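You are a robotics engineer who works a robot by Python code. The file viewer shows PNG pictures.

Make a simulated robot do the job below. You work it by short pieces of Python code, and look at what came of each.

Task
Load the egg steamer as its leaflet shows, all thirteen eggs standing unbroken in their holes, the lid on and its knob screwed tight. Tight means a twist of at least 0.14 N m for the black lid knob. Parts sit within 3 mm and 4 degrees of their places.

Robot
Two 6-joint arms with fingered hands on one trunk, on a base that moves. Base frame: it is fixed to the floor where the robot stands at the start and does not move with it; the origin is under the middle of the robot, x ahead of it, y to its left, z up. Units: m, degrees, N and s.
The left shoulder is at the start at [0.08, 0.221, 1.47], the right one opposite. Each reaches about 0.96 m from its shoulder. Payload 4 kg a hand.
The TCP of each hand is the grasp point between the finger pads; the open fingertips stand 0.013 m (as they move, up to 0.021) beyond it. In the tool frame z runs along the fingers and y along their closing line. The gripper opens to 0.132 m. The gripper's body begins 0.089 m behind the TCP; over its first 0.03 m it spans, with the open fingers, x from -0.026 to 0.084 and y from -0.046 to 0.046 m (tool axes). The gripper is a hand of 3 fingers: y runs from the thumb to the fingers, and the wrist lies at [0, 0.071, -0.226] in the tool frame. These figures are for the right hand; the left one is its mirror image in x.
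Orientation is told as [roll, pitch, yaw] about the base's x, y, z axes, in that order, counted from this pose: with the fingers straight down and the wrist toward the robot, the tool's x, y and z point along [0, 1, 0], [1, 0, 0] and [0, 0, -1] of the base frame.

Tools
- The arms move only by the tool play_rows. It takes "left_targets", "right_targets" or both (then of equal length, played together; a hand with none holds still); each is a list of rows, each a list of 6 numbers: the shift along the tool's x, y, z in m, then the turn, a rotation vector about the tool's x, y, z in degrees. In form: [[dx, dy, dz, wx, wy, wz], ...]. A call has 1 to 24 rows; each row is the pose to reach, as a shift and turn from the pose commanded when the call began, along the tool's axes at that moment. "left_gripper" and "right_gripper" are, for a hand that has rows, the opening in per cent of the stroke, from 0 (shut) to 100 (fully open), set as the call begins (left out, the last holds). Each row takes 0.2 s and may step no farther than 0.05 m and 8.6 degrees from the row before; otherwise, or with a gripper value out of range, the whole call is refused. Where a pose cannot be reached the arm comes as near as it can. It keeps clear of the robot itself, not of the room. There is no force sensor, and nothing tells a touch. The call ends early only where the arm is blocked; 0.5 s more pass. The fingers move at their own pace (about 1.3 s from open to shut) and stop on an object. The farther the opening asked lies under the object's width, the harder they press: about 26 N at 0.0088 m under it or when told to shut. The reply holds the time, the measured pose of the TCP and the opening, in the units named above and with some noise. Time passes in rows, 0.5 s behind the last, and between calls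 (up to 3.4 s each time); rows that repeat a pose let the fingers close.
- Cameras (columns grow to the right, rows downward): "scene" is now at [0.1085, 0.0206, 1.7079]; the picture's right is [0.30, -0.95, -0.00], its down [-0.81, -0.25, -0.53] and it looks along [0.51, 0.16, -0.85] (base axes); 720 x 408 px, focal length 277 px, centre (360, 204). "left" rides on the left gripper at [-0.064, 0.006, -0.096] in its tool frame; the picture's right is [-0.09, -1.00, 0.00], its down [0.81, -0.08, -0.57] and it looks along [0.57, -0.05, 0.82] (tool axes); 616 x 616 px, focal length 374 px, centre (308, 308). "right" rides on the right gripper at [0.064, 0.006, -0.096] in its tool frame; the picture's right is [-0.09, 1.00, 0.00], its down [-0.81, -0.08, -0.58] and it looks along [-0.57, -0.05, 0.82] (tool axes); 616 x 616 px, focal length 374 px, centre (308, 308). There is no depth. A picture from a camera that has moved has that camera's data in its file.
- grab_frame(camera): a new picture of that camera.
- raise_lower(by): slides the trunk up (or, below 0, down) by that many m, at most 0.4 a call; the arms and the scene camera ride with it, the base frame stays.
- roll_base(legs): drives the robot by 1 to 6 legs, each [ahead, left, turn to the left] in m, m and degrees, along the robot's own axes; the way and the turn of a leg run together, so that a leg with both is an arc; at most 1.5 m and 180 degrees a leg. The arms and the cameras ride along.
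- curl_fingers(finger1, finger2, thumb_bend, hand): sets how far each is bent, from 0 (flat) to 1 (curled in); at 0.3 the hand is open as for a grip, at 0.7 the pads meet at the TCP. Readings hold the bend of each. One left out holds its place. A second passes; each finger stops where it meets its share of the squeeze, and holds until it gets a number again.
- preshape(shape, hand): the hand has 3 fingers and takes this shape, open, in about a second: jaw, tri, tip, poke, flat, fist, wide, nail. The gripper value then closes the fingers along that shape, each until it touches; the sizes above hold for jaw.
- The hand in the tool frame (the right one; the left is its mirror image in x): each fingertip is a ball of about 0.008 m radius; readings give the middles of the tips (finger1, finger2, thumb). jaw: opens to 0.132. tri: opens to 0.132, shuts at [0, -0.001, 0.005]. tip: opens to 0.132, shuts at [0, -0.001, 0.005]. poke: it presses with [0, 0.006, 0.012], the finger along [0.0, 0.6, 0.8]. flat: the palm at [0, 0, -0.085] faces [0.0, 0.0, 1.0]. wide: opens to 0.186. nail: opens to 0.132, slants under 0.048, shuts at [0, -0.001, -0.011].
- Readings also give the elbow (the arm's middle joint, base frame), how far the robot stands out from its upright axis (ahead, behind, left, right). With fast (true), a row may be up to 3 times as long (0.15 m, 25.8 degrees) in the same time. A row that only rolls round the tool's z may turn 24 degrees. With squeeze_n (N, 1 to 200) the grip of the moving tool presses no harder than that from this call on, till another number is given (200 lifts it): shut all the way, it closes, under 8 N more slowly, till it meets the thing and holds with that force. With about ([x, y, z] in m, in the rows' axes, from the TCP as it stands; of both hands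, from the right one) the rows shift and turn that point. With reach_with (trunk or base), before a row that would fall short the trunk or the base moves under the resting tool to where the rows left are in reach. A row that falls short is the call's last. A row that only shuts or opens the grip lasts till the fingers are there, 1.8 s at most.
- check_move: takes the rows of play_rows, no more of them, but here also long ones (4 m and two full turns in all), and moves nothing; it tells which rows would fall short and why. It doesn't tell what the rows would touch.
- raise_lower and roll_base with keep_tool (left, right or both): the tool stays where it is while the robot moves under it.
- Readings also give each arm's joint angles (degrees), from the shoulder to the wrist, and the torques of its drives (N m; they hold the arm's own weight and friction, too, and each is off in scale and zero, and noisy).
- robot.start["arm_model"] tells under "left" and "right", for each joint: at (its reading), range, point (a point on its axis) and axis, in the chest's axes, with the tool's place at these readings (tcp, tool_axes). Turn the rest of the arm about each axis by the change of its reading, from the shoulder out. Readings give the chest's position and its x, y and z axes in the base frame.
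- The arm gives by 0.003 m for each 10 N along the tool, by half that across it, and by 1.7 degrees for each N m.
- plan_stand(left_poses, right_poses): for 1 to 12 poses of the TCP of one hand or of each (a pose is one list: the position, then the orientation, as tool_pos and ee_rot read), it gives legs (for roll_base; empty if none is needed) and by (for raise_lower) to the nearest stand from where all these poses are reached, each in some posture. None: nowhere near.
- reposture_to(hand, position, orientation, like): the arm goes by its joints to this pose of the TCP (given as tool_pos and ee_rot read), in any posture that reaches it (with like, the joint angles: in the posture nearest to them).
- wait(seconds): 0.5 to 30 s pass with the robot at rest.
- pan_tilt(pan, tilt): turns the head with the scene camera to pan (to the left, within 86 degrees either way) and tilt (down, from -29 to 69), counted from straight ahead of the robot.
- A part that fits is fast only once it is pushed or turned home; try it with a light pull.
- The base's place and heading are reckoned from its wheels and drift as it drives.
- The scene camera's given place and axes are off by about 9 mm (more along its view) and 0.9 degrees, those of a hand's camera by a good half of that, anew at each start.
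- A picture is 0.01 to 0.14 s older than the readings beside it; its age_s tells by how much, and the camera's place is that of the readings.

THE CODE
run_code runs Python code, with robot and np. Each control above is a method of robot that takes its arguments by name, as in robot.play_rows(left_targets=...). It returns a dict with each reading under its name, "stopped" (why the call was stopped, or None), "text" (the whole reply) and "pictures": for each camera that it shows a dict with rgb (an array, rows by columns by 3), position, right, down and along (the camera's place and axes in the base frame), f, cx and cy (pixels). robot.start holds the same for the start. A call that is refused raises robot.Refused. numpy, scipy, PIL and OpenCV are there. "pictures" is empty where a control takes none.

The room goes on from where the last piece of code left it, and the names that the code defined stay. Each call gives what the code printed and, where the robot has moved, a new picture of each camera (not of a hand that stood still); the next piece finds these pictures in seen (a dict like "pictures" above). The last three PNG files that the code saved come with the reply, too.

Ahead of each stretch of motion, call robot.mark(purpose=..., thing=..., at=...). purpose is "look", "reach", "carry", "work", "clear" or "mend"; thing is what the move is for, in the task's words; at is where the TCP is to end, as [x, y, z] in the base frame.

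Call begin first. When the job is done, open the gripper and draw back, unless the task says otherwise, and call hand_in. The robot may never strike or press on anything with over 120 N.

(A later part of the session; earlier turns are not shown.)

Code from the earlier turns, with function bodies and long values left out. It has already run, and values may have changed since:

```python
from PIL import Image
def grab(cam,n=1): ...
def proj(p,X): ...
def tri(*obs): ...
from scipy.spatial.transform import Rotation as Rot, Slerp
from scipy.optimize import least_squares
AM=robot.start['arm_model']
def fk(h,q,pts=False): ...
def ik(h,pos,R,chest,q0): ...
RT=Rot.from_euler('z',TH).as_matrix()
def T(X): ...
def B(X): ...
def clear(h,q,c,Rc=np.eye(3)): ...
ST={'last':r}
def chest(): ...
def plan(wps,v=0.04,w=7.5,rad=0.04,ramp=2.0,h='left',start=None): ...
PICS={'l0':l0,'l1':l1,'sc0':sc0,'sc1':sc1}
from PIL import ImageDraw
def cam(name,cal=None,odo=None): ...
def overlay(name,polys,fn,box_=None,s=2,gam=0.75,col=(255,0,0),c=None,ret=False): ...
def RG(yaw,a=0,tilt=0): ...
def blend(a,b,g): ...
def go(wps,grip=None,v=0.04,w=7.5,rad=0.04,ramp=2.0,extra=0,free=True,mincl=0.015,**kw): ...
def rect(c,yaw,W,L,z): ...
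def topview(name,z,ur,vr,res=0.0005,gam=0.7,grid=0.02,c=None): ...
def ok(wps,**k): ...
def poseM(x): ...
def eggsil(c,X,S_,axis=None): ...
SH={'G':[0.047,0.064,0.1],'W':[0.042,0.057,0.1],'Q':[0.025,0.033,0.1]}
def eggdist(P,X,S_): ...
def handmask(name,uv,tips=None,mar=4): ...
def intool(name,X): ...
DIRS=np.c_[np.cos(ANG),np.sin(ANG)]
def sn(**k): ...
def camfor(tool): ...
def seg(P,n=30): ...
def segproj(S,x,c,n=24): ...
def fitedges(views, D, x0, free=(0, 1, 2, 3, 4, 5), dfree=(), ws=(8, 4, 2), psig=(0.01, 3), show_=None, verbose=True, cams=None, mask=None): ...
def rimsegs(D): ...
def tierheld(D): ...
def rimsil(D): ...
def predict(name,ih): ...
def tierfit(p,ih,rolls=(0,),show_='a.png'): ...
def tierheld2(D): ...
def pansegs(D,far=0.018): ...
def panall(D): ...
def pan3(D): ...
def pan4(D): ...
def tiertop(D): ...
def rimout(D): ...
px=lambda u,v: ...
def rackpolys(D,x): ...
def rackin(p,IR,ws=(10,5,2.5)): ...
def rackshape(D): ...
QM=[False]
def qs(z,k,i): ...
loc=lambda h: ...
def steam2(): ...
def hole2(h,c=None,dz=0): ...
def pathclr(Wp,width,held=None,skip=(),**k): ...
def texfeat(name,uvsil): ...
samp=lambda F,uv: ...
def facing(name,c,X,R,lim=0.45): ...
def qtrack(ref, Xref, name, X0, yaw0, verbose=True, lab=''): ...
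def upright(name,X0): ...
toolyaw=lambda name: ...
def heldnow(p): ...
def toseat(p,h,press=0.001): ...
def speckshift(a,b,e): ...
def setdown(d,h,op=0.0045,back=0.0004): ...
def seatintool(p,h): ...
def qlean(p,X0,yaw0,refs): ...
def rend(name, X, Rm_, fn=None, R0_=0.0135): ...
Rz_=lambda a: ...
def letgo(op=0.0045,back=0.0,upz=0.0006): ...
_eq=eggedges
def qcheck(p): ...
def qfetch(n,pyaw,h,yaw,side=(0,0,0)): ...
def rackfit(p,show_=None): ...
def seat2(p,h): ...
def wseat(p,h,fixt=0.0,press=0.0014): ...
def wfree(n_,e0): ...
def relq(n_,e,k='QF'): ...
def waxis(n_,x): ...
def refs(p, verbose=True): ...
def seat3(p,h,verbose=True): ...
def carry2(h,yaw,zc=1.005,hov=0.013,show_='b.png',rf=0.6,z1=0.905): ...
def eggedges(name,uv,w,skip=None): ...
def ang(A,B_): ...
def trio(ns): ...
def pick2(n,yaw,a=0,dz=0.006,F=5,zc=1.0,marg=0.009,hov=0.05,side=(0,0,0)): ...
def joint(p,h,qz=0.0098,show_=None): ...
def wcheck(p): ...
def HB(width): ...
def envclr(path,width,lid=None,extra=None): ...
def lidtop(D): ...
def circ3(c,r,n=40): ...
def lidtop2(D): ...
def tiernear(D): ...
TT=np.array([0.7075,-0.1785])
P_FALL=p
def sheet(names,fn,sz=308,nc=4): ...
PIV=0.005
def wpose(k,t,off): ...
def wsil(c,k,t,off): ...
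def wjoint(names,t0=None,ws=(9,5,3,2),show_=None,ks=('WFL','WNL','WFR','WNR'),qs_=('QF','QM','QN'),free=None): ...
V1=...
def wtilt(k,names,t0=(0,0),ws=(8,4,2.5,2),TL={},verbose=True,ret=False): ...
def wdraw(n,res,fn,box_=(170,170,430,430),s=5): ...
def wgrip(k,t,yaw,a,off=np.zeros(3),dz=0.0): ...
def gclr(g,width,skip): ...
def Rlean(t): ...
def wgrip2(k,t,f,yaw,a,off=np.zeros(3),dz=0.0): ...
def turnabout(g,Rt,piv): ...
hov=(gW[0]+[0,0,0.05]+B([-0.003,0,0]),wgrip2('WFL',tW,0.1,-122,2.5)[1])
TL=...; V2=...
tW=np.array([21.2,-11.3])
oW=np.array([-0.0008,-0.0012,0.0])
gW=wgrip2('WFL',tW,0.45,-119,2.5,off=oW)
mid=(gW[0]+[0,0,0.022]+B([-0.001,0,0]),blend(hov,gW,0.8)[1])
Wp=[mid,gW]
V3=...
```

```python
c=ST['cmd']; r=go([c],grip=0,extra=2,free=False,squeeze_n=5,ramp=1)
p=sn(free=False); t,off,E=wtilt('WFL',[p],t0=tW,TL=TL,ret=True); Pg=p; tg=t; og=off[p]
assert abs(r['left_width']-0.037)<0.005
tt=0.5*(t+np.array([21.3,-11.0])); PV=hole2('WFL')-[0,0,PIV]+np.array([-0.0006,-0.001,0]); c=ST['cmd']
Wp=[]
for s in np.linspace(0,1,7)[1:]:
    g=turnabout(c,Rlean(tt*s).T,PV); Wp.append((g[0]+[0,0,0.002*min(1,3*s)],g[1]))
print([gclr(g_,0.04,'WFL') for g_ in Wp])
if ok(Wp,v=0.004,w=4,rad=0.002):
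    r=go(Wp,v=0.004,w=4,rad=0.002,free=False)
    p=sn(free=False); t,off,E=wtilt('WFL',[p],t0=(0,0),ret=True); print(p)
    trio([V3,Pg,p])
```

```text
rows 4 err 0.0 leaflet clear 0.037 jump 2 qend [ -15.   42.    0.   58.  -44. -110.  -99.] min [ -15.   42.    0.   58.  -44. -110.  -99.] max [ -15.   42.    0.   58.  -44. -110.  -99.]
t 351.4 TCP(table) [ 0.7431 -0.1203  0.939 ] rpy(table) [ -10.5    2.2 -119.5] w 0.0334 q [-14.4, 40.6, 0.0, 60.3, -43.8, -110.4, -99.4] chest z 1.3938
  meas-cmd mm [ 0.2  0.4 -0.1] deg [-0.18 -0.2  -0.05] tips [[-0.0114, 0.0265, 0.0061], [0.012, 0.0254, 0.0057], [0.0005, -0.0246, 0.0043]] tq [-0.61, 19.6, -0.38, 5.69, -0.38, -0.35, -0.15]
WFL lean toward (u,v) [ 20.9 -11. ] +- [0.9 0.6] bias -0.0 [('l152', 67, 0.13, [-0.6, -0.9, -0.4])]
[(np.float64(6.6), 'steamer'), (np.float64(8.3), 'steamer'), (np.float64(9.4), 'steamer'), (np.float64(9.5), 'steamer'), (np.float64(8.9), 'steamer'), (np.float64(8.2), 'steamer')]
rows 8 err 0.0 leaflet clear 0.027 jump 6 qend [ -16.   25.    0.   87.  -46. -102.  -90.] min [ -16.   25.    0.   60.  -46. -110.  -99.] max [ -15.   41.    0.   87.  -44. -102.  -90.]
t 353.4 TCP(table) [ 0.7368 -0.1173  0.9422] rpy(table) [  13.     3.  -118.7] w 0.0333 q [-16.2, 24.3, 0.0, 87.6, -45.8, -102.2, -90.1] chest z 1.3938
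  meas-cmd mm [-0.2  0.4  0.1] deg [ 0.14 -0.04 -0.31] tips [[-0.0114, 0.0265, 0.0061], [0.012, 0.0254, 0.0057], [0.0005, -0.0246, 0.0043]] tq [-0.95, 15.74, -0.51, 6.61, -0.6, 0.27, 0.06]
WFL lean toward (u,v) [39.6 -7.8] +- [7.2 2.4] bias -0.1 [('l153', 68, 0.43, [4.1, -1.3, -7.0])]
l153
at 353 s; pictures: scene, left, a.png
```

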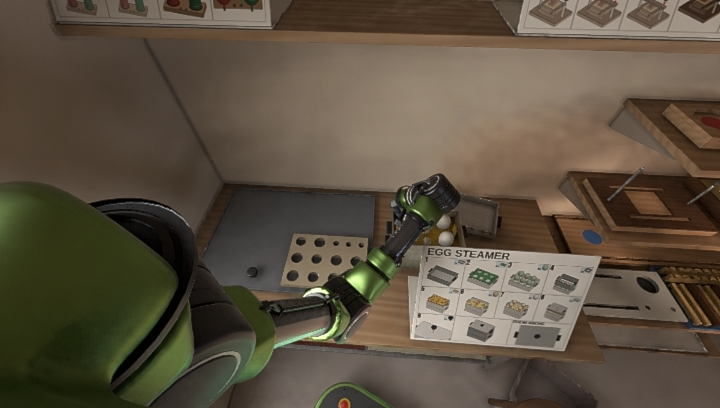

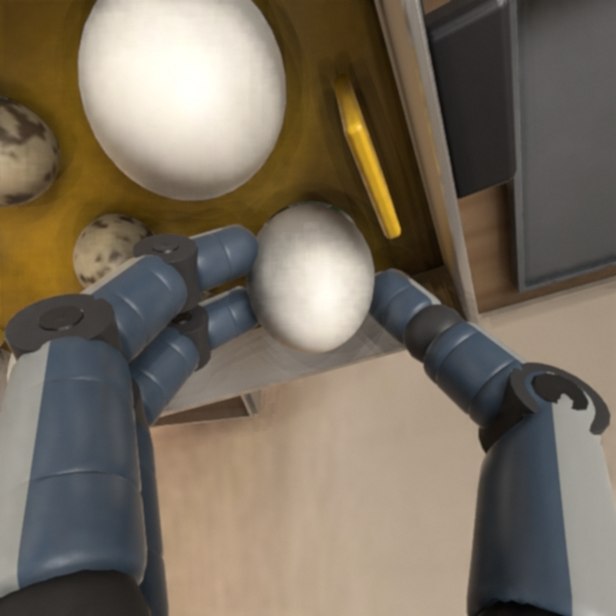

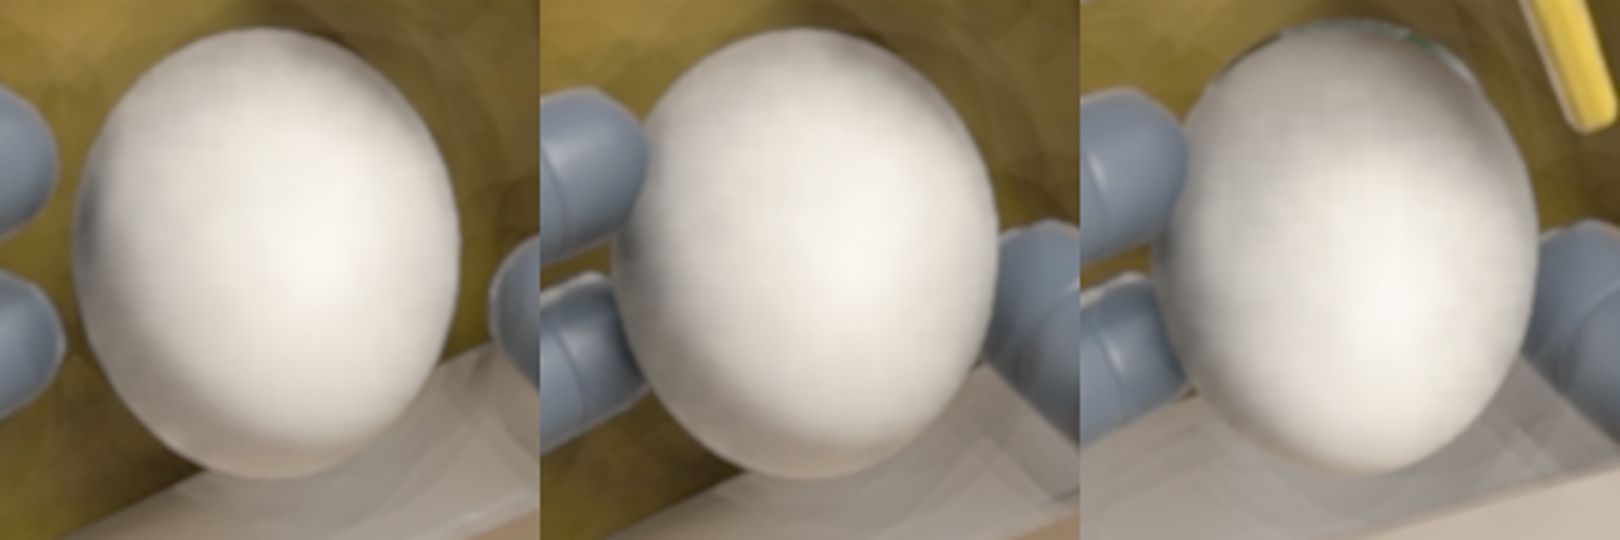

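```python
def wtilt1(k,n,t0,o0,arc=-0.6,ws=(2.5,2,1.5),show_=None,sig=10,bfix=None):
    c=cam(n); z=np.r_[t0,0.,o0]
    for w in ws:
        uv,_=wsil(c,k,z[:2],z[3:]); QM[0]=False; h,g=_eq(n,uv,w); g=g&~handmask(n,uv)&(DIRS[:,1]>arc)
        s=least_squares(lambda y: np.r_[(wsil(c,k,y[:2],y[3:])[1]+y[2]-h)[g],(y[:2]-t0)/sig*0.3,y[2]/0.3*0.3,(y[3:]-o0)/0.001*0.3],z,x_scale=[2,2,.3]+[.001]*3,loss='cauchy',f_scale=0.4,max_nfev=15); z=s.x
    sd=0.3*np.sqrt(np.diag(np.linalg.inv(s.jac.T@s.jac)))[:2]
    print(k,n,'lean',z[:2].round(1),'+-',sd.round(1),'b',z[2].round(1),'off',(z[3:]*1000).round(1),int(g.sum()),np.median(abs(s.fun)).round(2))
    if show_:
        u,v=uv.mean(0).astype(int); bx=(u-95,v-95,u+95,v+95); im=overlay(n,[],None,box_=bx,s=6,gam=1,ret=True); d=ImageDraw.Draw(im)
        uv,hh=wsil(c,k,z[:2],z[3:]); d.line([tuple(a) for a in (np.r_[uv,uv[:1]]-bx[:2])*6],fill=(255,0,0))
        for a in ((uv+DIRS*(h-hh)[:,None]-bx[:2])*6)[g]: d.ellipse([a[0]-2,a[1]-2,a[0]+2,a[1]+2],outline=(0,255,0))
        im.save(show_)
    return z
def carried(k,n0,t,off,n1):
    Rm,X=wpose(k,t,off); p0,R0_=PICS[n0]['tool']; p1,R1_=PICS[n1]['tool']; M=R1_@R0_.T
    ax=RT.T@M@RT@Rm[:,2]; X1=T(p1+M@(B(X)-p0)); t1=np.degrees(ax[:2]); return t1,X1-wpose(k,t1,np.zeros(3))[1]
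t1,o1=carried('WFL',Pg,tt,og,p); print(t1,o1)
z=wtilt1('WFL',p,t1,o1,show_='m.png'); z0=wtilt1('WFL',Pg,tt,og); print(carried('WFL',Pg,z0[:2],z0[3:],p))
```

```text
[ 0.045  -0.4183] [-0.0011 -0.0009  0.0014]
WFL l153 lean [-2.7  3.9] +- [1.4 1.1] b 0.2 off [-2.5 -0.9  2.4] 30 0.14
WFL l152 lean [ 20.2 -10.2] +- [1.2 0.7] b 0.1 off [-0.7 -1.  -0.1] 38 0.09
(array([-0.8357,  0.4057]), array([-0.0013, -0.0009,  0.0017]))
at 353 s; pictures: m.png
```

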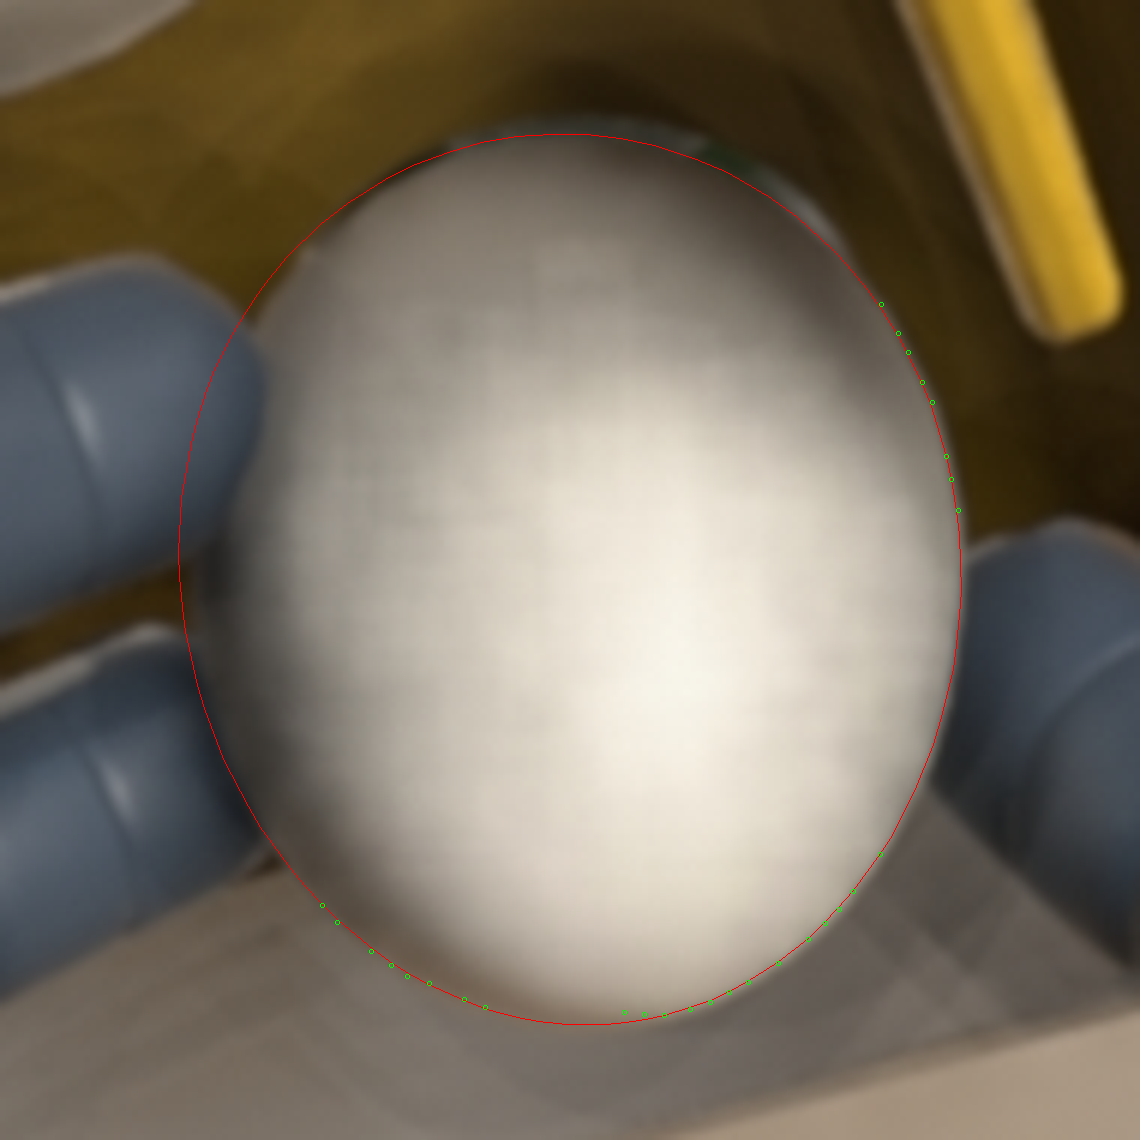

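```python
for n in (V2,V3,Pg,p):
    wtilt('WNL',[n],t0=(1.5,-1),ws=(5,3,2))
wtilt('WNL',[V1,V2,V3,p,P_FALL,'l142'],t0=(1.5,-1),ws=(5,3,2))
def quailoff(n,ks=('QN','QM','QF')):
    c=cam(n)
    for k in ks:
        o=np.zeros(3)
        for w in (6,3,2):
            uv,_=eggsil(c,hole2(k)+o,SH['Q']); QM[0]=True; h,g=_eq(n,uv,w); QM[0]=False; g=g&~handmask(n,uv)
            if g.sum()<15: break
            o=least_squares(lambda y: np.r_[(eggsil(c,hole2(k)+y,SH['Q'])[1]-h)[g],y/0.002*0.3],o,x_scale=.001,loss='cauchy',f_scale=0.6).x
        print('  ',n,k,(o*1000).round(1),int(g.sum()))
for n in (V2,V3,p): quailoff(n)
```

```text
WNL lean toward (u,v) [ 3.1 -1. ] +- [1.2 1.2] bias -0.1 [('l150', 83, 0.08, [-1.5, -1.8, -1.7])]
WNL lean toward (u,v) [ 2.4 -0.4] +- [0.9 1.3] bias -0.0 [('l151', 65, 0.06, [-1.6, -1.2, -0.8])]
WNL lean toward (u,v) [ 2.  -0.1] +- [0.9 1.4] bias -0.0 [('l152', 64, 0.11, [-1.5, -1.0, -0.4])]
WNL lean toward (u,v) [ 3.3 -2. ] +- [0.5 0.4] bias -0.0 [('l153', 67, 0.13, [-0.9, -1.2, -0.9])]
WNL lean toward (u,v) [ 2.6 -2.1] +- [0.3 0.3] bias -0.8 [('l149', 94, 0.19, [-0.2, 0.1, 2.5]), ('l150', 81, 0.1, [-1.4, -1.5, -0.0]), ('l151', 64, 0.12, [-1.4, -1.0, 0.0]), ('l153', 67, 0.13, [-0.9, -0.9, -0.2]), ('l148', 68, 0.13, [-0.6, -0.6, -0.6]), ('l142', 96, 0.12, [0.4, -0.5, 2.7])]
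   l150 QN [-0.8 -0.8  0.1] 79
   l150 QM [-0.8 -1.  -0.8] 62
   l150 QF [-0.6 -1.3 -2. ] 92
   l151 QN [-0.6 -0.3 -0.2] 50
   l151 QM [-0.7 -0.3 -0.6] 44
   l151 QF [-1.8  1.   0.9] 20
   l153 QN [-0.6 -0.3 -0.7] 37
   l153 QM [-0.5 -0.9 -1.8] 52
   l153 QF [0. 0. 0.] 0
at 353 s; pictures: none, as the robot has not moved
```

```python
c=ST['cmd']; r=go([(c[0]+B([0.0008,0.0001,0])+[0,0,-0.0026],c[1])],v=0.002,free=False,ramp=1)
pa=sn(free=False); t1,o1=carried('WFL',Pg,tt,og,pa); print(t1,o1); wtilt('WNL',[pa],t0=(2.5,-1.5),ws=(5,3,2)); trio([Pg,p,pa])
```

```text
rows 3 err 0.0 leaflet clear 0.026 jump 1 qend [ -16.   25.    0.   86.  -46. -102.  -90.] min [ -16.   25.    0.   86.  -46. -102.  -90.] max [ -16.   25.    0.   87.  -46. -102.  -90.]
t 354.3 TCP(table) [ 0.7376 -0.1175  0.9405] rpy(table) [  13.     3.  -118.6] w 0.0332 q [-16.2, 24.3, 0.0, 87.2, -45.8, -101.9, -89.9] chest z 1.3938
  meas-cmd mm [-0.2  0.1  1. ] deg [ 0.14 -0.04 -0.21] tips [[-0.0114, 0.0265, 0.0061], [0.012, 0.0254, 0.0057], [0.0005, -0.0246, 0.0043]] tq [-0.12, 15.54, -0.5, 6.59, -0.52, 0.3, 0.1]
[ 0.0007 -0.4079] [ 0.     -0.0014  0.0006]
WNL lean toward (u,v) [ 7.1 -5.2] +- [0.8 0.6] bias -0.0 [('l154', 56, 0.21, [-0.0, -2.3, -2.0])]
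at 354 s; pictures: scene, a.png
```

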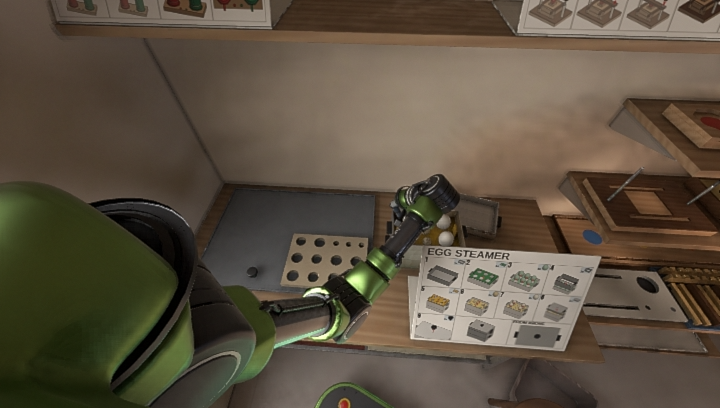

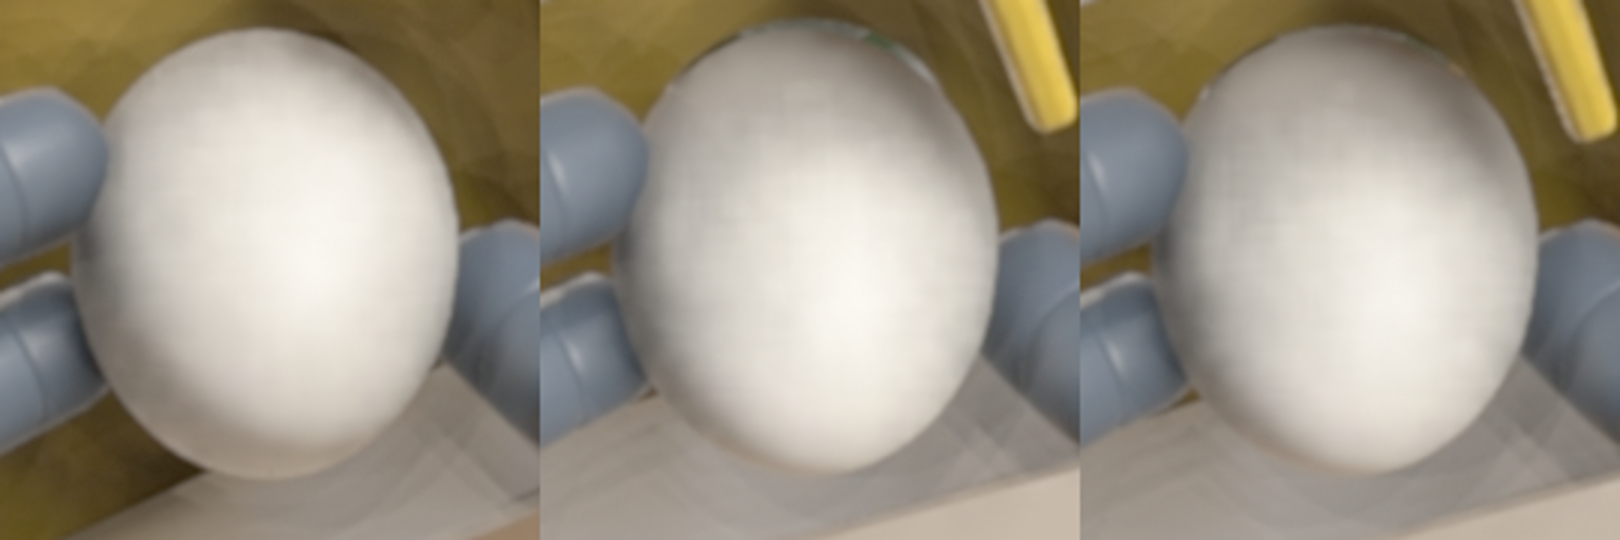

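```python
c=ST['cmd']; r=go([(c[0]+[0,0,-0.0009],c[1])],v=0.002,free=False,ramp=1)
pa=sn(free=False)
c=ST['cmd']; r=go([c],grip=0.0445/0.132*100,free=False,ramp=1)
pb=sn(); t1,o1=carried('WFL',Pg,tt,og,pb); print(t1,o1)
z=wtilt1('WFL',pb,t1,o1,arc=-0.85,ws=(4,2.5,2),show_='m.png'); wtilt('WFL',[pb],t0=(0,0),ws=(5,3,2)); trio([V3,pa,pb])
```

```text
rows 2 err 0.0 leaflet clear 0.025 jump 1 qend [ -16.   25.    0.   86.  -46. -102.  -90.] min [ -16.   25.    0.   86.  -46. -102.  -90.] max [ -16.   25.    0.   86.  -46. -102.  -90.]
t 354.9 TCP(table) [ 0.7377 -0.1175  0.9401] rpy(table) [  13.     3.  -118.6] w 0.0332 q [-16.1, 24.3, 0.0, 87.1, -45.7, -101.8, -89.8] chest z 1.3928
  meas-cmd mm [-0.1  0.1  1.5] deg [ 0.14 -0.04 -0.21] tips [[-0.0114, 0.0265, 0.0061], [0.012, 0.0254, 0.0057], [0.0005, -0.0246, 0.0043]] tq [-0.65, 15.0, -0.46, 5.21, -0.42, 0.31, 0.1]
rows 2 err 0.0 leaflet clear 0.025 jump 1 qend [ -16.   25.    0.   86.  -45. -102.  -90.] min [ -16.   25.    0.   86.  -45. -102.  -90.] max [ -16.   25.    0.   86.  -45. -102.  -90.]
t 356.1 TCP(table) [ 0.7388 -0.1177  0.9378] rpy(table) [  13.     3.  -118.6] w 0.0441 q [-16.1, 24.3, 0.0, 87.0, -45.7, -101.6, -89.7] chest z 1.3927
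  meas-cmd mm [ 1.  -0.2 -0.8] deg [ 0.14 -0.04 -0.21] tips [[-0.0121, 0.0315, 0.0049], [0.0121, 0.0295, 0.006], [-0.0002, -0.0318, 0.0038]] tq [-0.75, 15.71, -0.32, 6.13, -0.45, 0.18, -0.04]
[ 0.0239 -0.2982] [ 0.0003 -0.0013 -0.0026]
WFL l156 lean [-1.5  1.6] +- [0.7 0.4] b 0.1 off [-0.1 -1.8 -1.4] 55 0.11
WFL lean toward (u,v) [2.4 0.1] +- [1.  0.7] bias -0.0 [('l156', 72, 0.31, [0.0, -1.7, -2.1])]
at 356 s; pictures: scene, left, m.png, a.png
```

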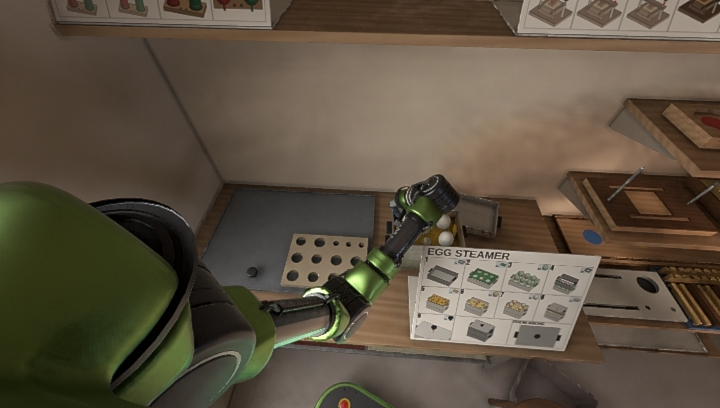

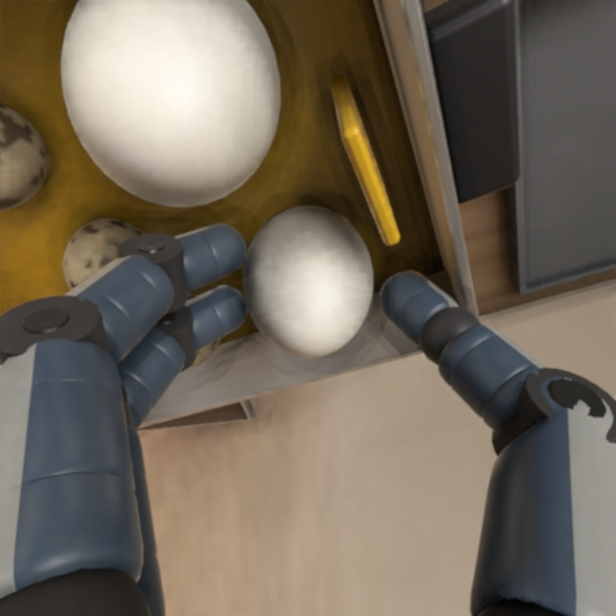

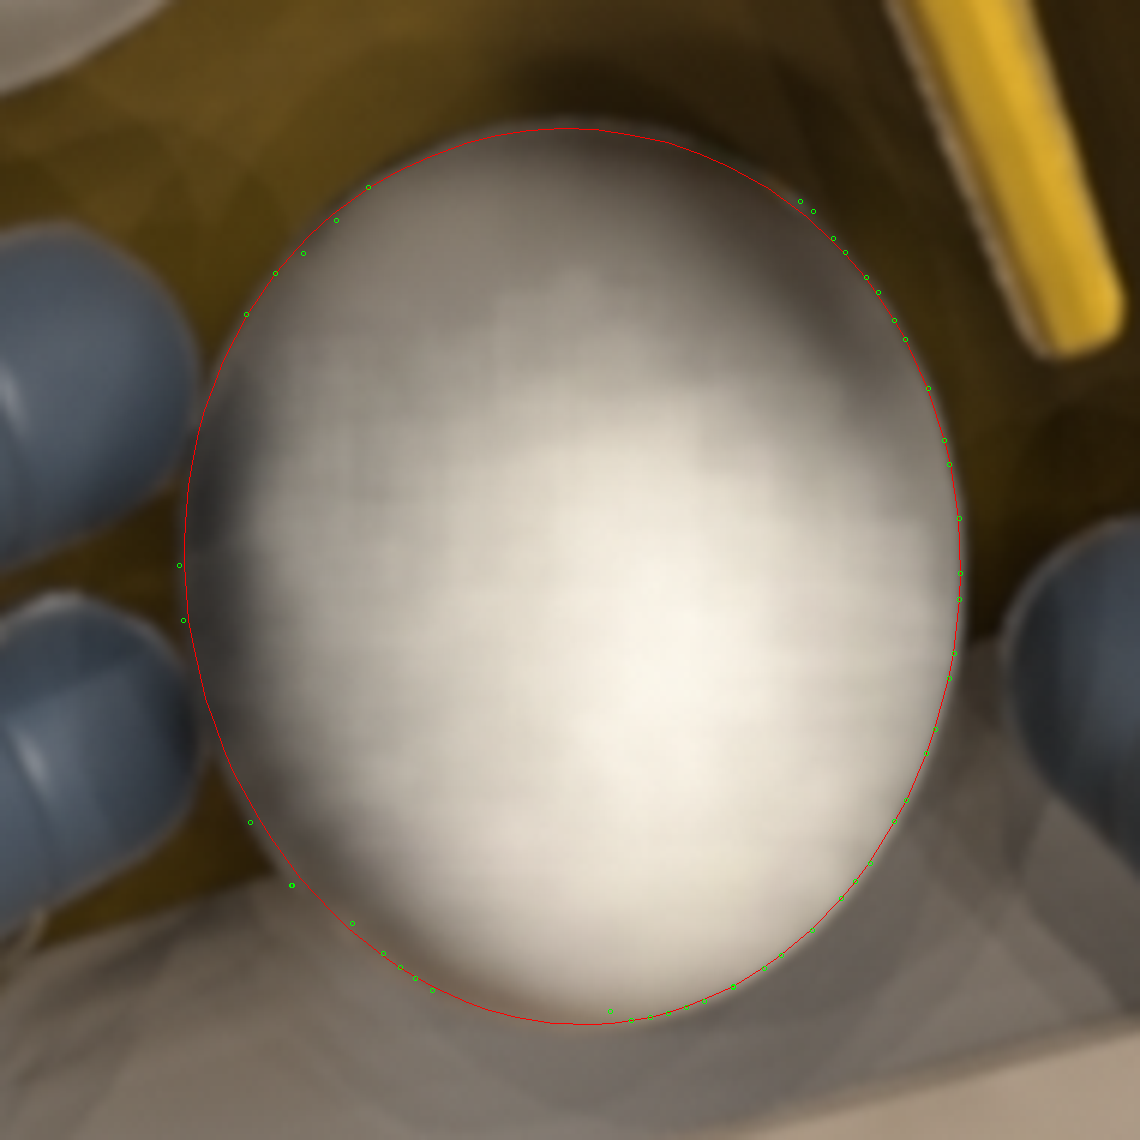

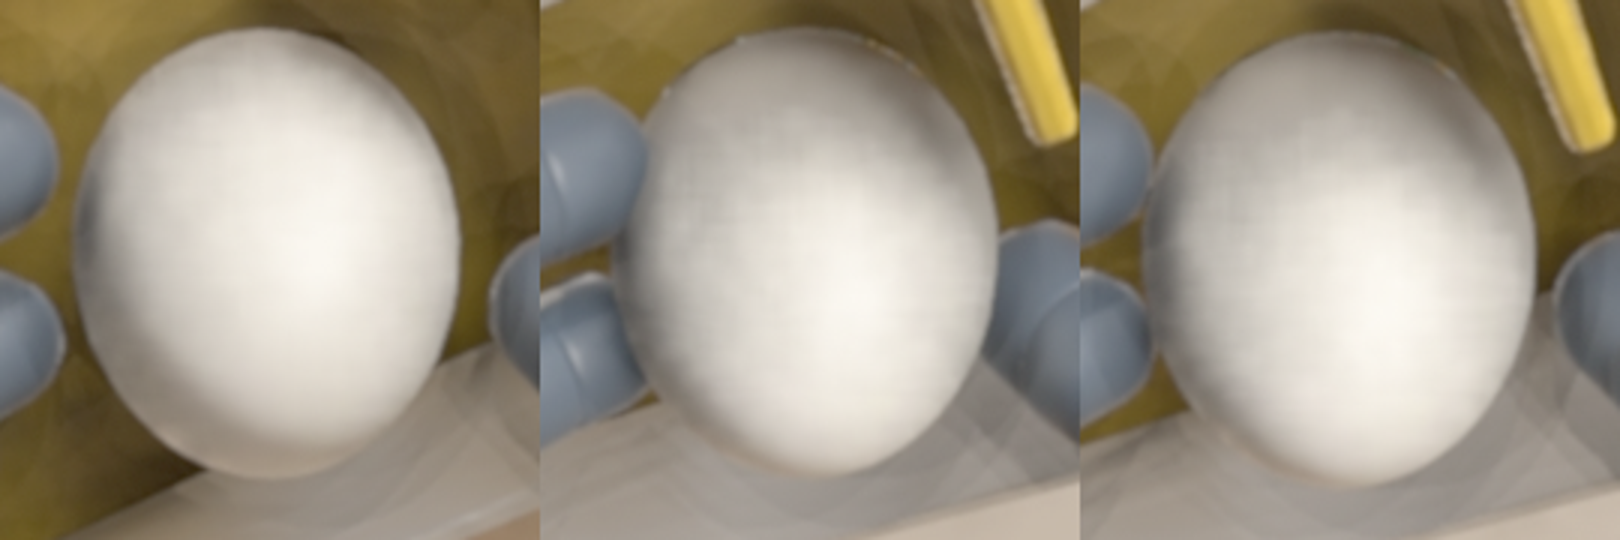

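```python
print([k for k in PICS if k[0]=='s'])
s_=grab('scene',6); PICS['scF']=s_
def lidbox(x,D=dict(W=0.1425,L=0.2145,H=0.034,sp=0.0033)):
    o,R=poseM(x); w,l,H=D['W']/2,D['L']/2,D['H']; out=[]
    for z in (0,-H): out+=seg([R@np.array([a*w,b*l,z])+o for a,b in ((-1,-1),(1,-1),(1,1),(-1,1),(-1,-1))],n=8)
    for a,b in ((-1,-1),(1,-1),(1,1),(-1,1)): out.append([R@np.array([a*w,b*l,z])+o for z in (0,-H)])
    return out
ims=[]
for n,bx in (('l149',(350,250,530,450)),('l150',(90,330,290,500)),('l151',(110,410,290,580)),('l148',(440,200,600,420))):
    im=overlay(n,[],None,box_=bx,s=4,gam=0.7,ret=True); d=ImageDraw.Draw(im)
    for x in range((bx[0]//20+1)*20,bx[2],20): d.text(((x-bx[0])*4,2),str(x),fill=(255,255,0)); d.line([(x-bx[0])*4,0,(x-bx[0])*4,8],fill=(255,0,0))
    for y in range((bx[1]//20+1)*20,bx[3],20): d.text((2,(y-bx[1])*4),str(y),fill=(255,255,0)); d.line([0,(y-bx[1])*4,8,(y-bx[1])*4],fill=(255,0,0))
    ims.append(im)
W_=Image.new('RGB',(1520,1680)); 
for im,xy in zip(ims,((0,0),(720,0),(0,800),(720,800))): W_.paste(im,xy)
W_.save('m.png')
```

```text
['sc0', 'sc1', 'sc2', 'sc3', 'scA', 'scB', 'scC', 'scD']
at 356 s; pictures: m.png
```

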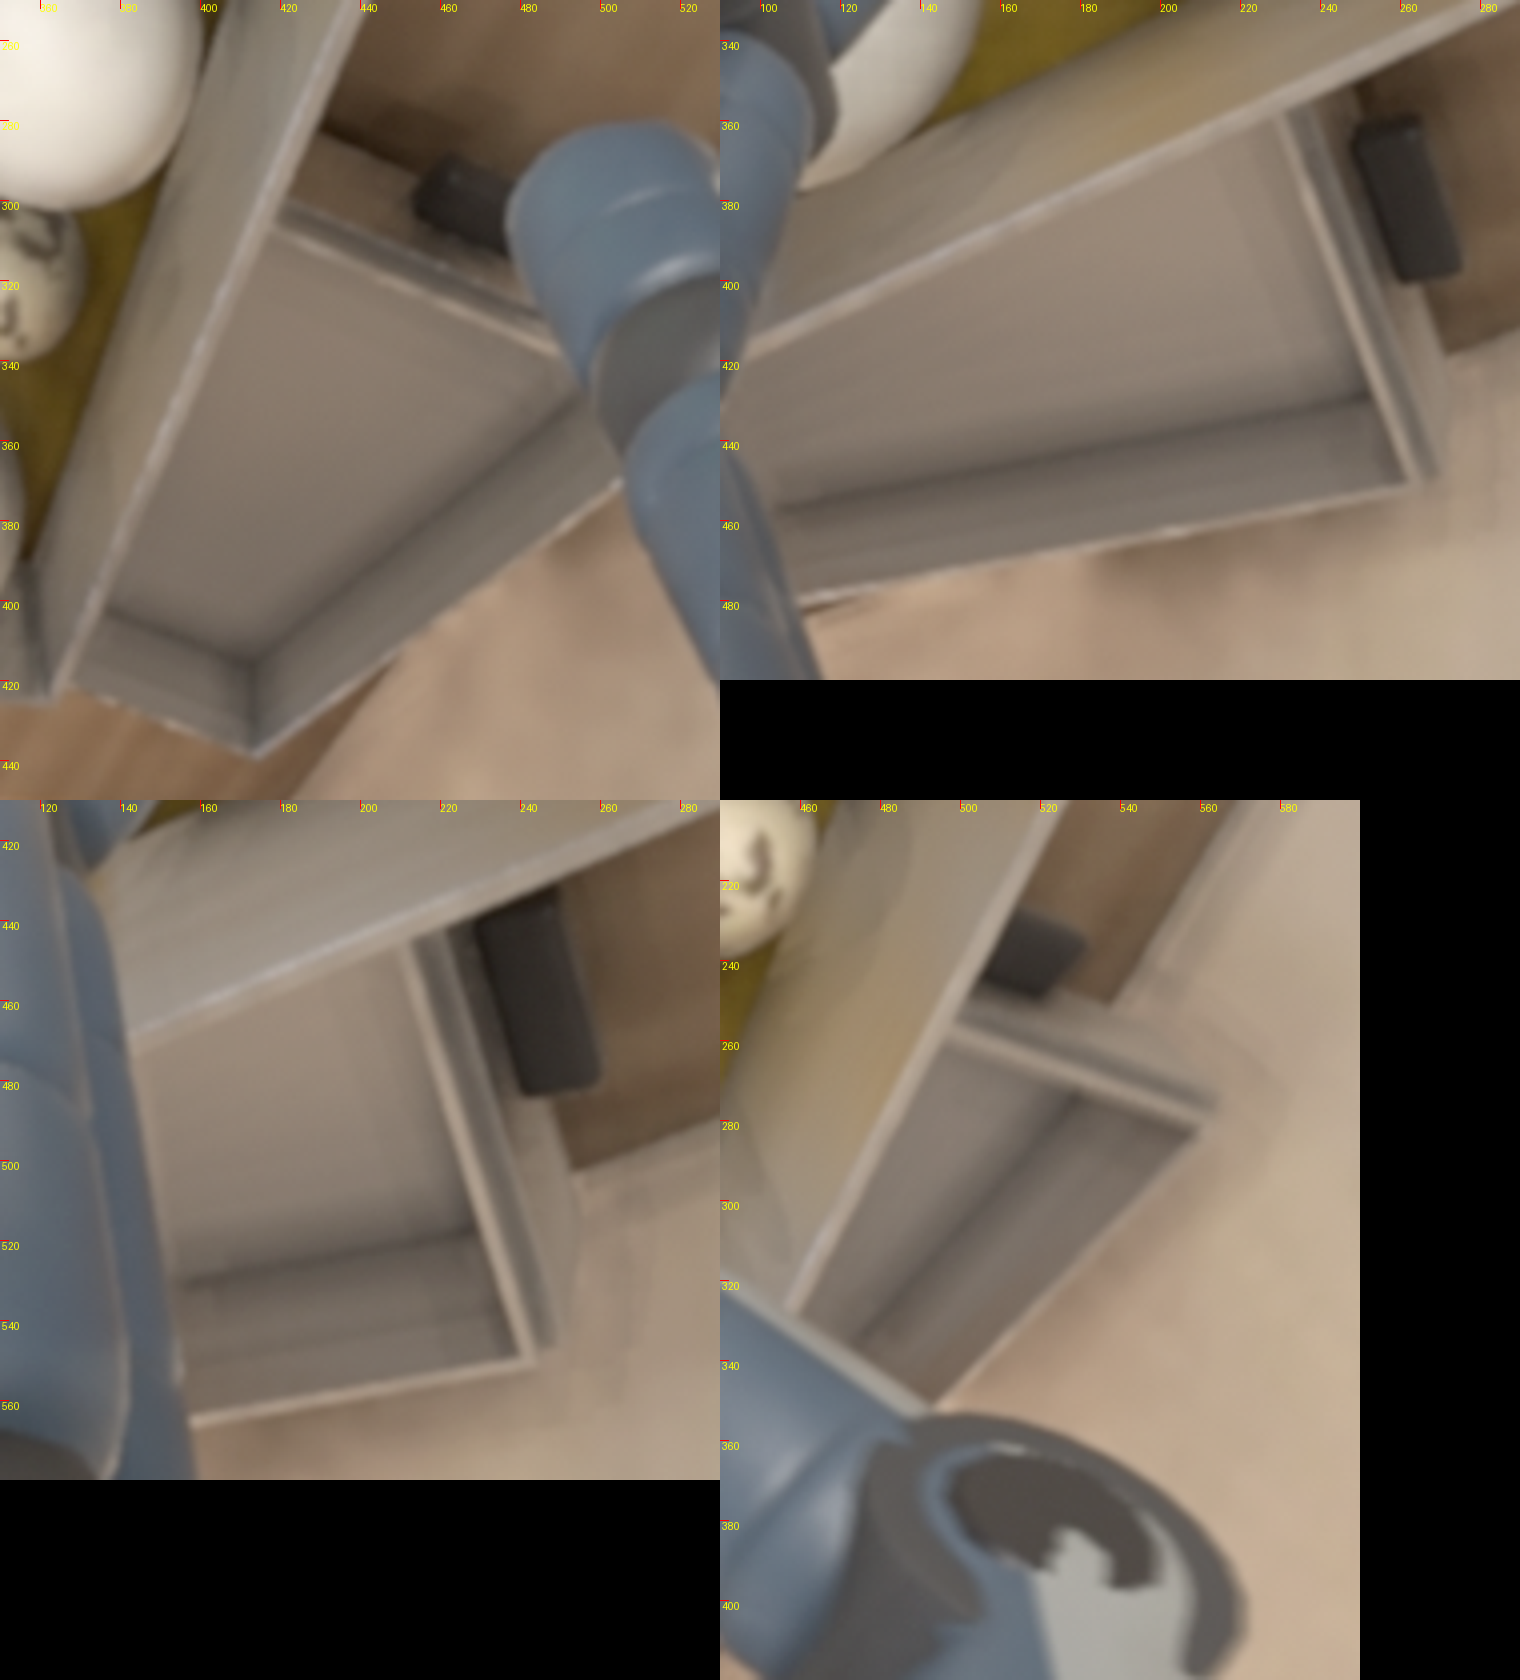

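```python
print(tri((cam('l150'),263,450.5),(cam('l151'),242,549.5),(cam('l148'),561,281)))
# lid frame, upside down: x across (+ = far), y along (+ = left), z up from the top face's plane
def Lpts(D):
    sw,sl,Ht,t=D[0],D[1],D[2],0.003
    return dict(FL=(sw,sl,Ht),FR=(sw,-sl,Ht),NL=(-sw,sl,Ht),NR=(-sw,-sl,Ht),fFL=(sw-0.001,sl-0.001,t),fFR=(sw-0.001,-sl+0.001,t),fNR=(-sw+0.001,-sl+0.001,t))
OBp=[('l150','FL',263,450.5),('l151','FL',242,549.5),('l148','FL',561,281),('l149','FR',414,439),('l149','fFR',413,416)]
OBl=[('l150','FL','FR',112,479.5),('l150','FL','NL',230,358),('l151','FL','NL',212,446),('l151','FL','FR',159,565),('l148','FL','NL',497,257),('l148','FL','FR',494,351),('l149','FL','NL',419,307),('l149','FL','NL',488,338.5),('l149','FR','FL',505,371),('l149','FR','NR',376,424),
     ('l150','fFL','fFR',252,428.5),('l150','fFL','fFR',106,457),('l151','fFL','fFR',228,517.5),('l151','fFL','fFR',157,531),('l149','fFL','fFR',493,351),('l149','fFR','fNR',378,403),('l148','fFL','fFR',528,274),('l148','fFL','fFR',473,336)]
def f(z):
    o,R=poseM(z[:6]); P={k:R@np.array(v)+o for k,v in Lpts(z[6:9]).items()}; r=[]
    for n,k,u,v in OBp: r+=list(proj(cam(n),P[k])-[u,v])
    for n,a,b,u,v in OBl:
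        A,B_=proj(cam(n),P[a]),proj(cam(n),P[b]); d=(B_-A)/np.linalg.norm(B_-A); r.append(d[0]*(v-A[1])-d[1]*(u-A[0]))
    r+=[(z[6]-0.066)/0.0005,(z[7]-0.102)/0.002,(z[8]-0.0375)/0.002,(z[2]-0.812)/0.001]
    return np.array(r)
s=least_squares(f,[0.88,-0.35,0.812,0,0,-10,0.066,0.102,0.0375],x_scale=[.001]*3+[1]*3+[.001]*3); print(s.x.round(4),s.fun.round(1)); XF=s.x[:6]
o,R=poseM(XF)
for a,b in ((-1,-1),(1,-1),(1,1),(-1,1)): print((R@[a*0.0713,b*0.107,0]+o).round(4),(R@[a*0.0713,b*0.107,0.034]+o).round(4))
# handle corners
for obs in ([('l150',274.5,398),('l151',260,479)],[('l150',259.5,401),('l151',240.5,484)],[('l150',264.5,359.5),('l149',454,296)]):
    X,e=tri(*[(cam(n),u,v) for n,u,v in obs]); print(X,e,(R.T@(X-o)).round(4))
```

```text
(array([ 0.949 , -0.2685,  0.8589]), [0.0009, 0.0009, 0.0009])
[  0.8691  -0.3532   0.8119  -0.7982  -9.1903 -14.1795   0.066    0.1006   0.0372] [ 1.2  0.4 -0.5 -0.2  1.   1.2 -0.3 -0.6 -0.8 -0.1  0.4 -0.1  1.5 -0.8  0.2  1.7 -0.5 -1.9  1.7  0.2  0.2  0.1 -0.5 -1.  -2.  -0.3  1.8  2.  -0.  -0.7 -0.2
 -0.1]
[ 0.7744 -0.4397  0.802 ] [ 0.7692 -0.4379  0.8355]
[ 0.9109 -0.4742  0.8247] [ 0.9057 -0.4724  0.8583]
[ 0.9637 -0.2668  0.8218] [ 0.9586 -0.265   0.8554]
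[ 0.8273 -0.2323  0.799 ] [ 0.8221 -0.2305  0.8326]
[ 0.9278 -0.2449  0.8189] [0.001, 0.001] [0.0311 0.1194 0.0037]
[ 0.9126 -0.2533  0.8315] [0.0005, 0.0005] [0.0206 0.1073 0.018 ]
[ 0.8559 -0.2144  0.8475] [0.0006, 0.0006] [-0.0405  0.1308  0.0445]
at 356 s; pictures: none, as the robot has not moved
```

```python
c_,Rc_=chest(); print(T(c_),Rot.from_matrix(RT.T@Rc_).as_euler('xyz',degrees=True))
for h in ('left','right'):
    q=np.array(ST['last'][h+'_joint angles']); p_,R_,P_=fk(h,q,True); print(h,q,T(P_@Rc_.T+c_).round(3),T(Rc_@p_+c_).round(3)); print(AM[h]['range'])
print({k:v for k,v in ST['last'].items() if k not in('text','pictures')})
def seedsR(h):
    sg=1 if h=='left' else -1
    return [[0,30*sg,0,70*sg,j5,j6,j7] for j5 in (-40,40) for j6 in(-70,70) for j7 in (-140,0,140)]+[[0,30,0,70,j5,-70,j7] for j5 in (-40,40) for j7 in (-140,0,140)]
def allik(h,pt,R,cc):
    out=[]
    for s in seedsR(h):
        q,e=ik(h,cc[1].T@(B(pt)+[0,0,0.005]-cc[0]),cc[1].T@R,np.zeros(3),s)
        if e<1 and not any(abs(q-o).max()<3 for o in out): out.append(q)
    return out
for dz in (0,0.08,0.16):
    cc=(c_+[0,0,dz],Rc_)
    for nm,h,pt in (('L steamer','left',(0.704,-0.05,0.966)),('R steamer','right',(0.712,-0.31,0.966)),('L park','left',(0.88,-0.045,0.828)),('R park','right',(0.888,-0.305,0.828))):
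        for yaw in (182+(11 if h=='right' else -11),):
            for tilt in (0,20):
                R=RG(yaw,0,tilt if h=='left' else -tilt); S=allik(h,np.array(pt),R,cc)
                print(dz,nm,yaw,tilt,[(q.round(0).astype(int).tolist(),round(clear(h,q,cc[0],cc[1]),3)) for q in S])
```

```text
[ 0.0871 -0.0217  1.3927] [  0.0967   0.1757 -21.8977]
left [ -16.1   24.3    0.    87.   -45.7 -101.6  -89.7] [[ 0.24   0.157  1.497]
 [ 0.24   0.157  1.393]
 [ 0.276  0.129  1.29 ]
 [ 0.389  0.041  1.067]
 [ 0.48  -0.03   1.071]
 [ 0.651 -0.164  1.156]
 [ 0.684 -0.128  1.106]] [ 0.735 -0.116  0.94 ]
[[-107.0, 107.0], [-66.0, 124.0], [0.0, 0.0], [2.0, 147.0], [-164.0, 164.0], [-115.0, 115.0], [-172.0, 172.0]]
right [  41.8   63.7    0.    22.9  -28.3 -115.7  -47.6] [[ 0.075 -0.253  1.496]
 [ 0.075 -0.253  1.393]
 [ 0.12  -0.343  1.343]
 [ 0.231 -0.569  1.261]
 [ 0.279 -0.665  1.216]
 [ 0.382 -0.873  1.203]
 [ 0.34  -0.856  1.149]] [ 0.316 -0.846  0.977]
[[-107.0, 107.0], [-66.0, 124.0], [0.0, 0.0], [2.0, 147.0], [-164.0, 164.0], [-115.0, 115.0], [-172.0, 172.0]]
{'stopped': None, 'clock': 356.1, 'left_tool_pos': [0.7476, -0.0268, 0.9378], 'left_ee_rot': [13.0, 3.0, -111.6], 'left_width': 0.0441, 'left_shape': 'jaw', 'left_bend': [0.56, 0.56, 0.57], 'left_fingertips': [[-0.0121, 0.0315, 0.0049], [0.0121, 0.0295, 0.006], [-0.0002, -0.0318, 0.0038]], 'left_joint angles': [-16.1, 24.3, 0.0, 87.0, -45.7, -101.6, -89.7], 'left_joint torques': [-0.75, 15.71, -0.32, 6.13, -0.45, 0.18, -0.04], 'left_elbow': [0.3827, 0.0902, 1.0671], 'right_tool_pos': [0.4209, -0.8031, 0.9754], 'right_ee_rot': [0.2, 0.0, -14.9], 'right_width': 0.1318, 'right_shape': 'jaw', 'right_bend': [0.3, 0.3, 0.3], 'right_fingertips': [[0.0121, 0.0741, 0.005], [-0.0127, 0.0744, 0.0048], [0.0003, -0.0751, 0.0037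]], 'right_joint angles': [41.8, 63.7, 0.0, 22.9, -28.3, -115.7, -47.6], 'right_joint torques': [-1.59, 34.31, 0.59, 6.09, -0.49, -0.36, 0.09], 'right_elbow': [0.2984, -0.5347, 1.2604], "left joints allow a turn about the tool's z of": [80.0, -20.0], 'trunk travel left (down, up)': [-0.647, 0.193], 'robot x, y, heading': [0.0847, -0.0059, -14.8], 'stands out': [0.667, 0.29, 0.307, 0.74], 'chest position': [0.0891, -0.0109, 1.3927], 'chest axes': [[0.9664, -0.2571, -0.0031], [0.2571, 0.9664, 0.0017], [0.0025, -0.0024, 1.0]], 'head pan, tilt': [27.0, 50.0]}
0 L steamer 171 0 [([-5, 15, 0, 108, -11, -85, -165], np.float64(0.11))]
0 L steamer 171 20 [([5, 12, 0, 110, 10, -79, -163], np.float64(0.138))]
0 R steamer 193 0 [([-15, 34, 0, 78, 13, -74, 160], np.float64(0.056))]
0 R steamer 193 20 [([-8, 39, 0, 67, 33, -76, 161], np.float64(0.05)), ([-8, 39, 0, 67, -147, 76, -19], np.float64(0.05))]
0 L park 171 0 [([3, 39, 0, 47, -8, -46, -167], np.float64(0.137))]
0 L park 171 20 [([11, 37, 0, 47, -160, 44, 0], np.float64(0.187))]
0 R park 193 0 []
0 R park 193 20 []
0.08 L steamer 171 0 [([-5, 11, 0, 100, -12, -72, -163], np.float64(0.11))]
0.08 L steamer 171 20 [([5, 8, 0, 101, 11, -67, -166], np.float64(0.138))]
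0.08 R steamer 193 0 [([-15, 32, 0, 68, 15, -63, 157], np.float64(0.079))]
0.08 R steamer 193 20 [([-8, 38, 0, 56, 35, -66, 153], np.float64(0.075)), ([-8, 38, 0, 56, -145, 66, -27], np.float64(0.075))]
0.08 L park 171 0 []
0.08 L park 171 20 []
0.08 R park 193 0 []
0.08 R park 193 20 []
0.16 L steamer 171 0 [([-5, 9, 0, 89, -13, -60, -160], np.float64(0.11))]
0.16 L steamer 171 20 [([5, 6, 0, 90, 13, -54, -169], np.float64(0.138))]
0.16 R steamer 193 0 [([-15, 33, 0, 53, 17, -49, 153], np.float64(0.089)), ([-15, 33, 0, 53, -163, 49, -27], np.float64(0.089))]
0.16 R steamer 193 20 [([-8, 42, 0, 34, 42, -52, 141], np.float64(0.096)), ([-8, 42, 0, 34, -138, 52, -39], np.float64(0.096))]
0.16 L park 171 0 []
0.16 L park 171 20 []
0.16 R park 193 0 []
0.16 R park 193 20 []
at 356 s; pictures: none, as the robot has not moved
```

```python
def hbox(x,s,D,sg=-1):
    # handle box of a part whose top-face centre has pose x; sg=-1: hangs under that face
    o,R=poseM(x); l=D['L']/2; V=np.array([[a*D['hw'],s*(l+b*D['hd']),sg*z] for z in (D['h0'],D['h1']) for a,b in ((-1,0),(1,0),(1,1),(-1,1))])@R.T+o
    return [V[[0,1,2,3,0]],V[[4,5,6,7,4]]]+[V[[i,i+4]] for i in range(4)]
xt1,D1=fitedges([(V1,rimsegs)],dict(W=0.1425,L=0.2145,t=0.003),[*TT,0.941,0,0,1.9],ws=(5,3,2),dfree=('L',))
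DH=dict(W=0.1425,L=D1['L'],hw=0.022,hd=0.016,h0=0.010,h1=0.018)
a=overlay(V1,hbox(xt1,1,DH)+seg(rect(xt1[:2],xt1[5],D1['W'],D1['L'],xt1[2])),None,box_=(230,80,380,200),s=6,gam=0.5,ret=True)
b=overlay('l151',hbox(XF,1,dict(DH,L=0.2145),1),None,box_=(200,410,290,500),s=8,gam=0.5,ret=True)
c=overlay('l7',[],None,box_=(250,10,420,150),s=5,gam=0.5,ret=True)
d=overlay('l65',[],None,box_=(270,240,410,440),s=4,gam=0.4,ret=True)
W_=Image.new('RGB',(1620,1520)); W_.paste(a,(0,0)); W_.paste(b,(900,0)); W_.paste(c,(0,720)); W_.paste(d,(900,720)); W_.save('m.png')
Image.fromarray(topview('scF',0.8237,(0.38,0.98),(-0.2,0.56),res=0.0007,grid=0.05)).save('m2.png')
```

```text
pose [ 0.707  -0.1792  0.9424] [-0.05  0.03  1.84] {'L': 0.2135} sd [0.0002 0.0004 0.0002 0.1506 0.2421 0.0694 0.0009]
    [(18, -0.0), (22, -0.1), (24, -0.6), (22, -0.8), (24, -0.3), (24, -0.3), (24, -0.4), (22, -0.5)]
at 356 s; pictures: m.png, m2.png
```

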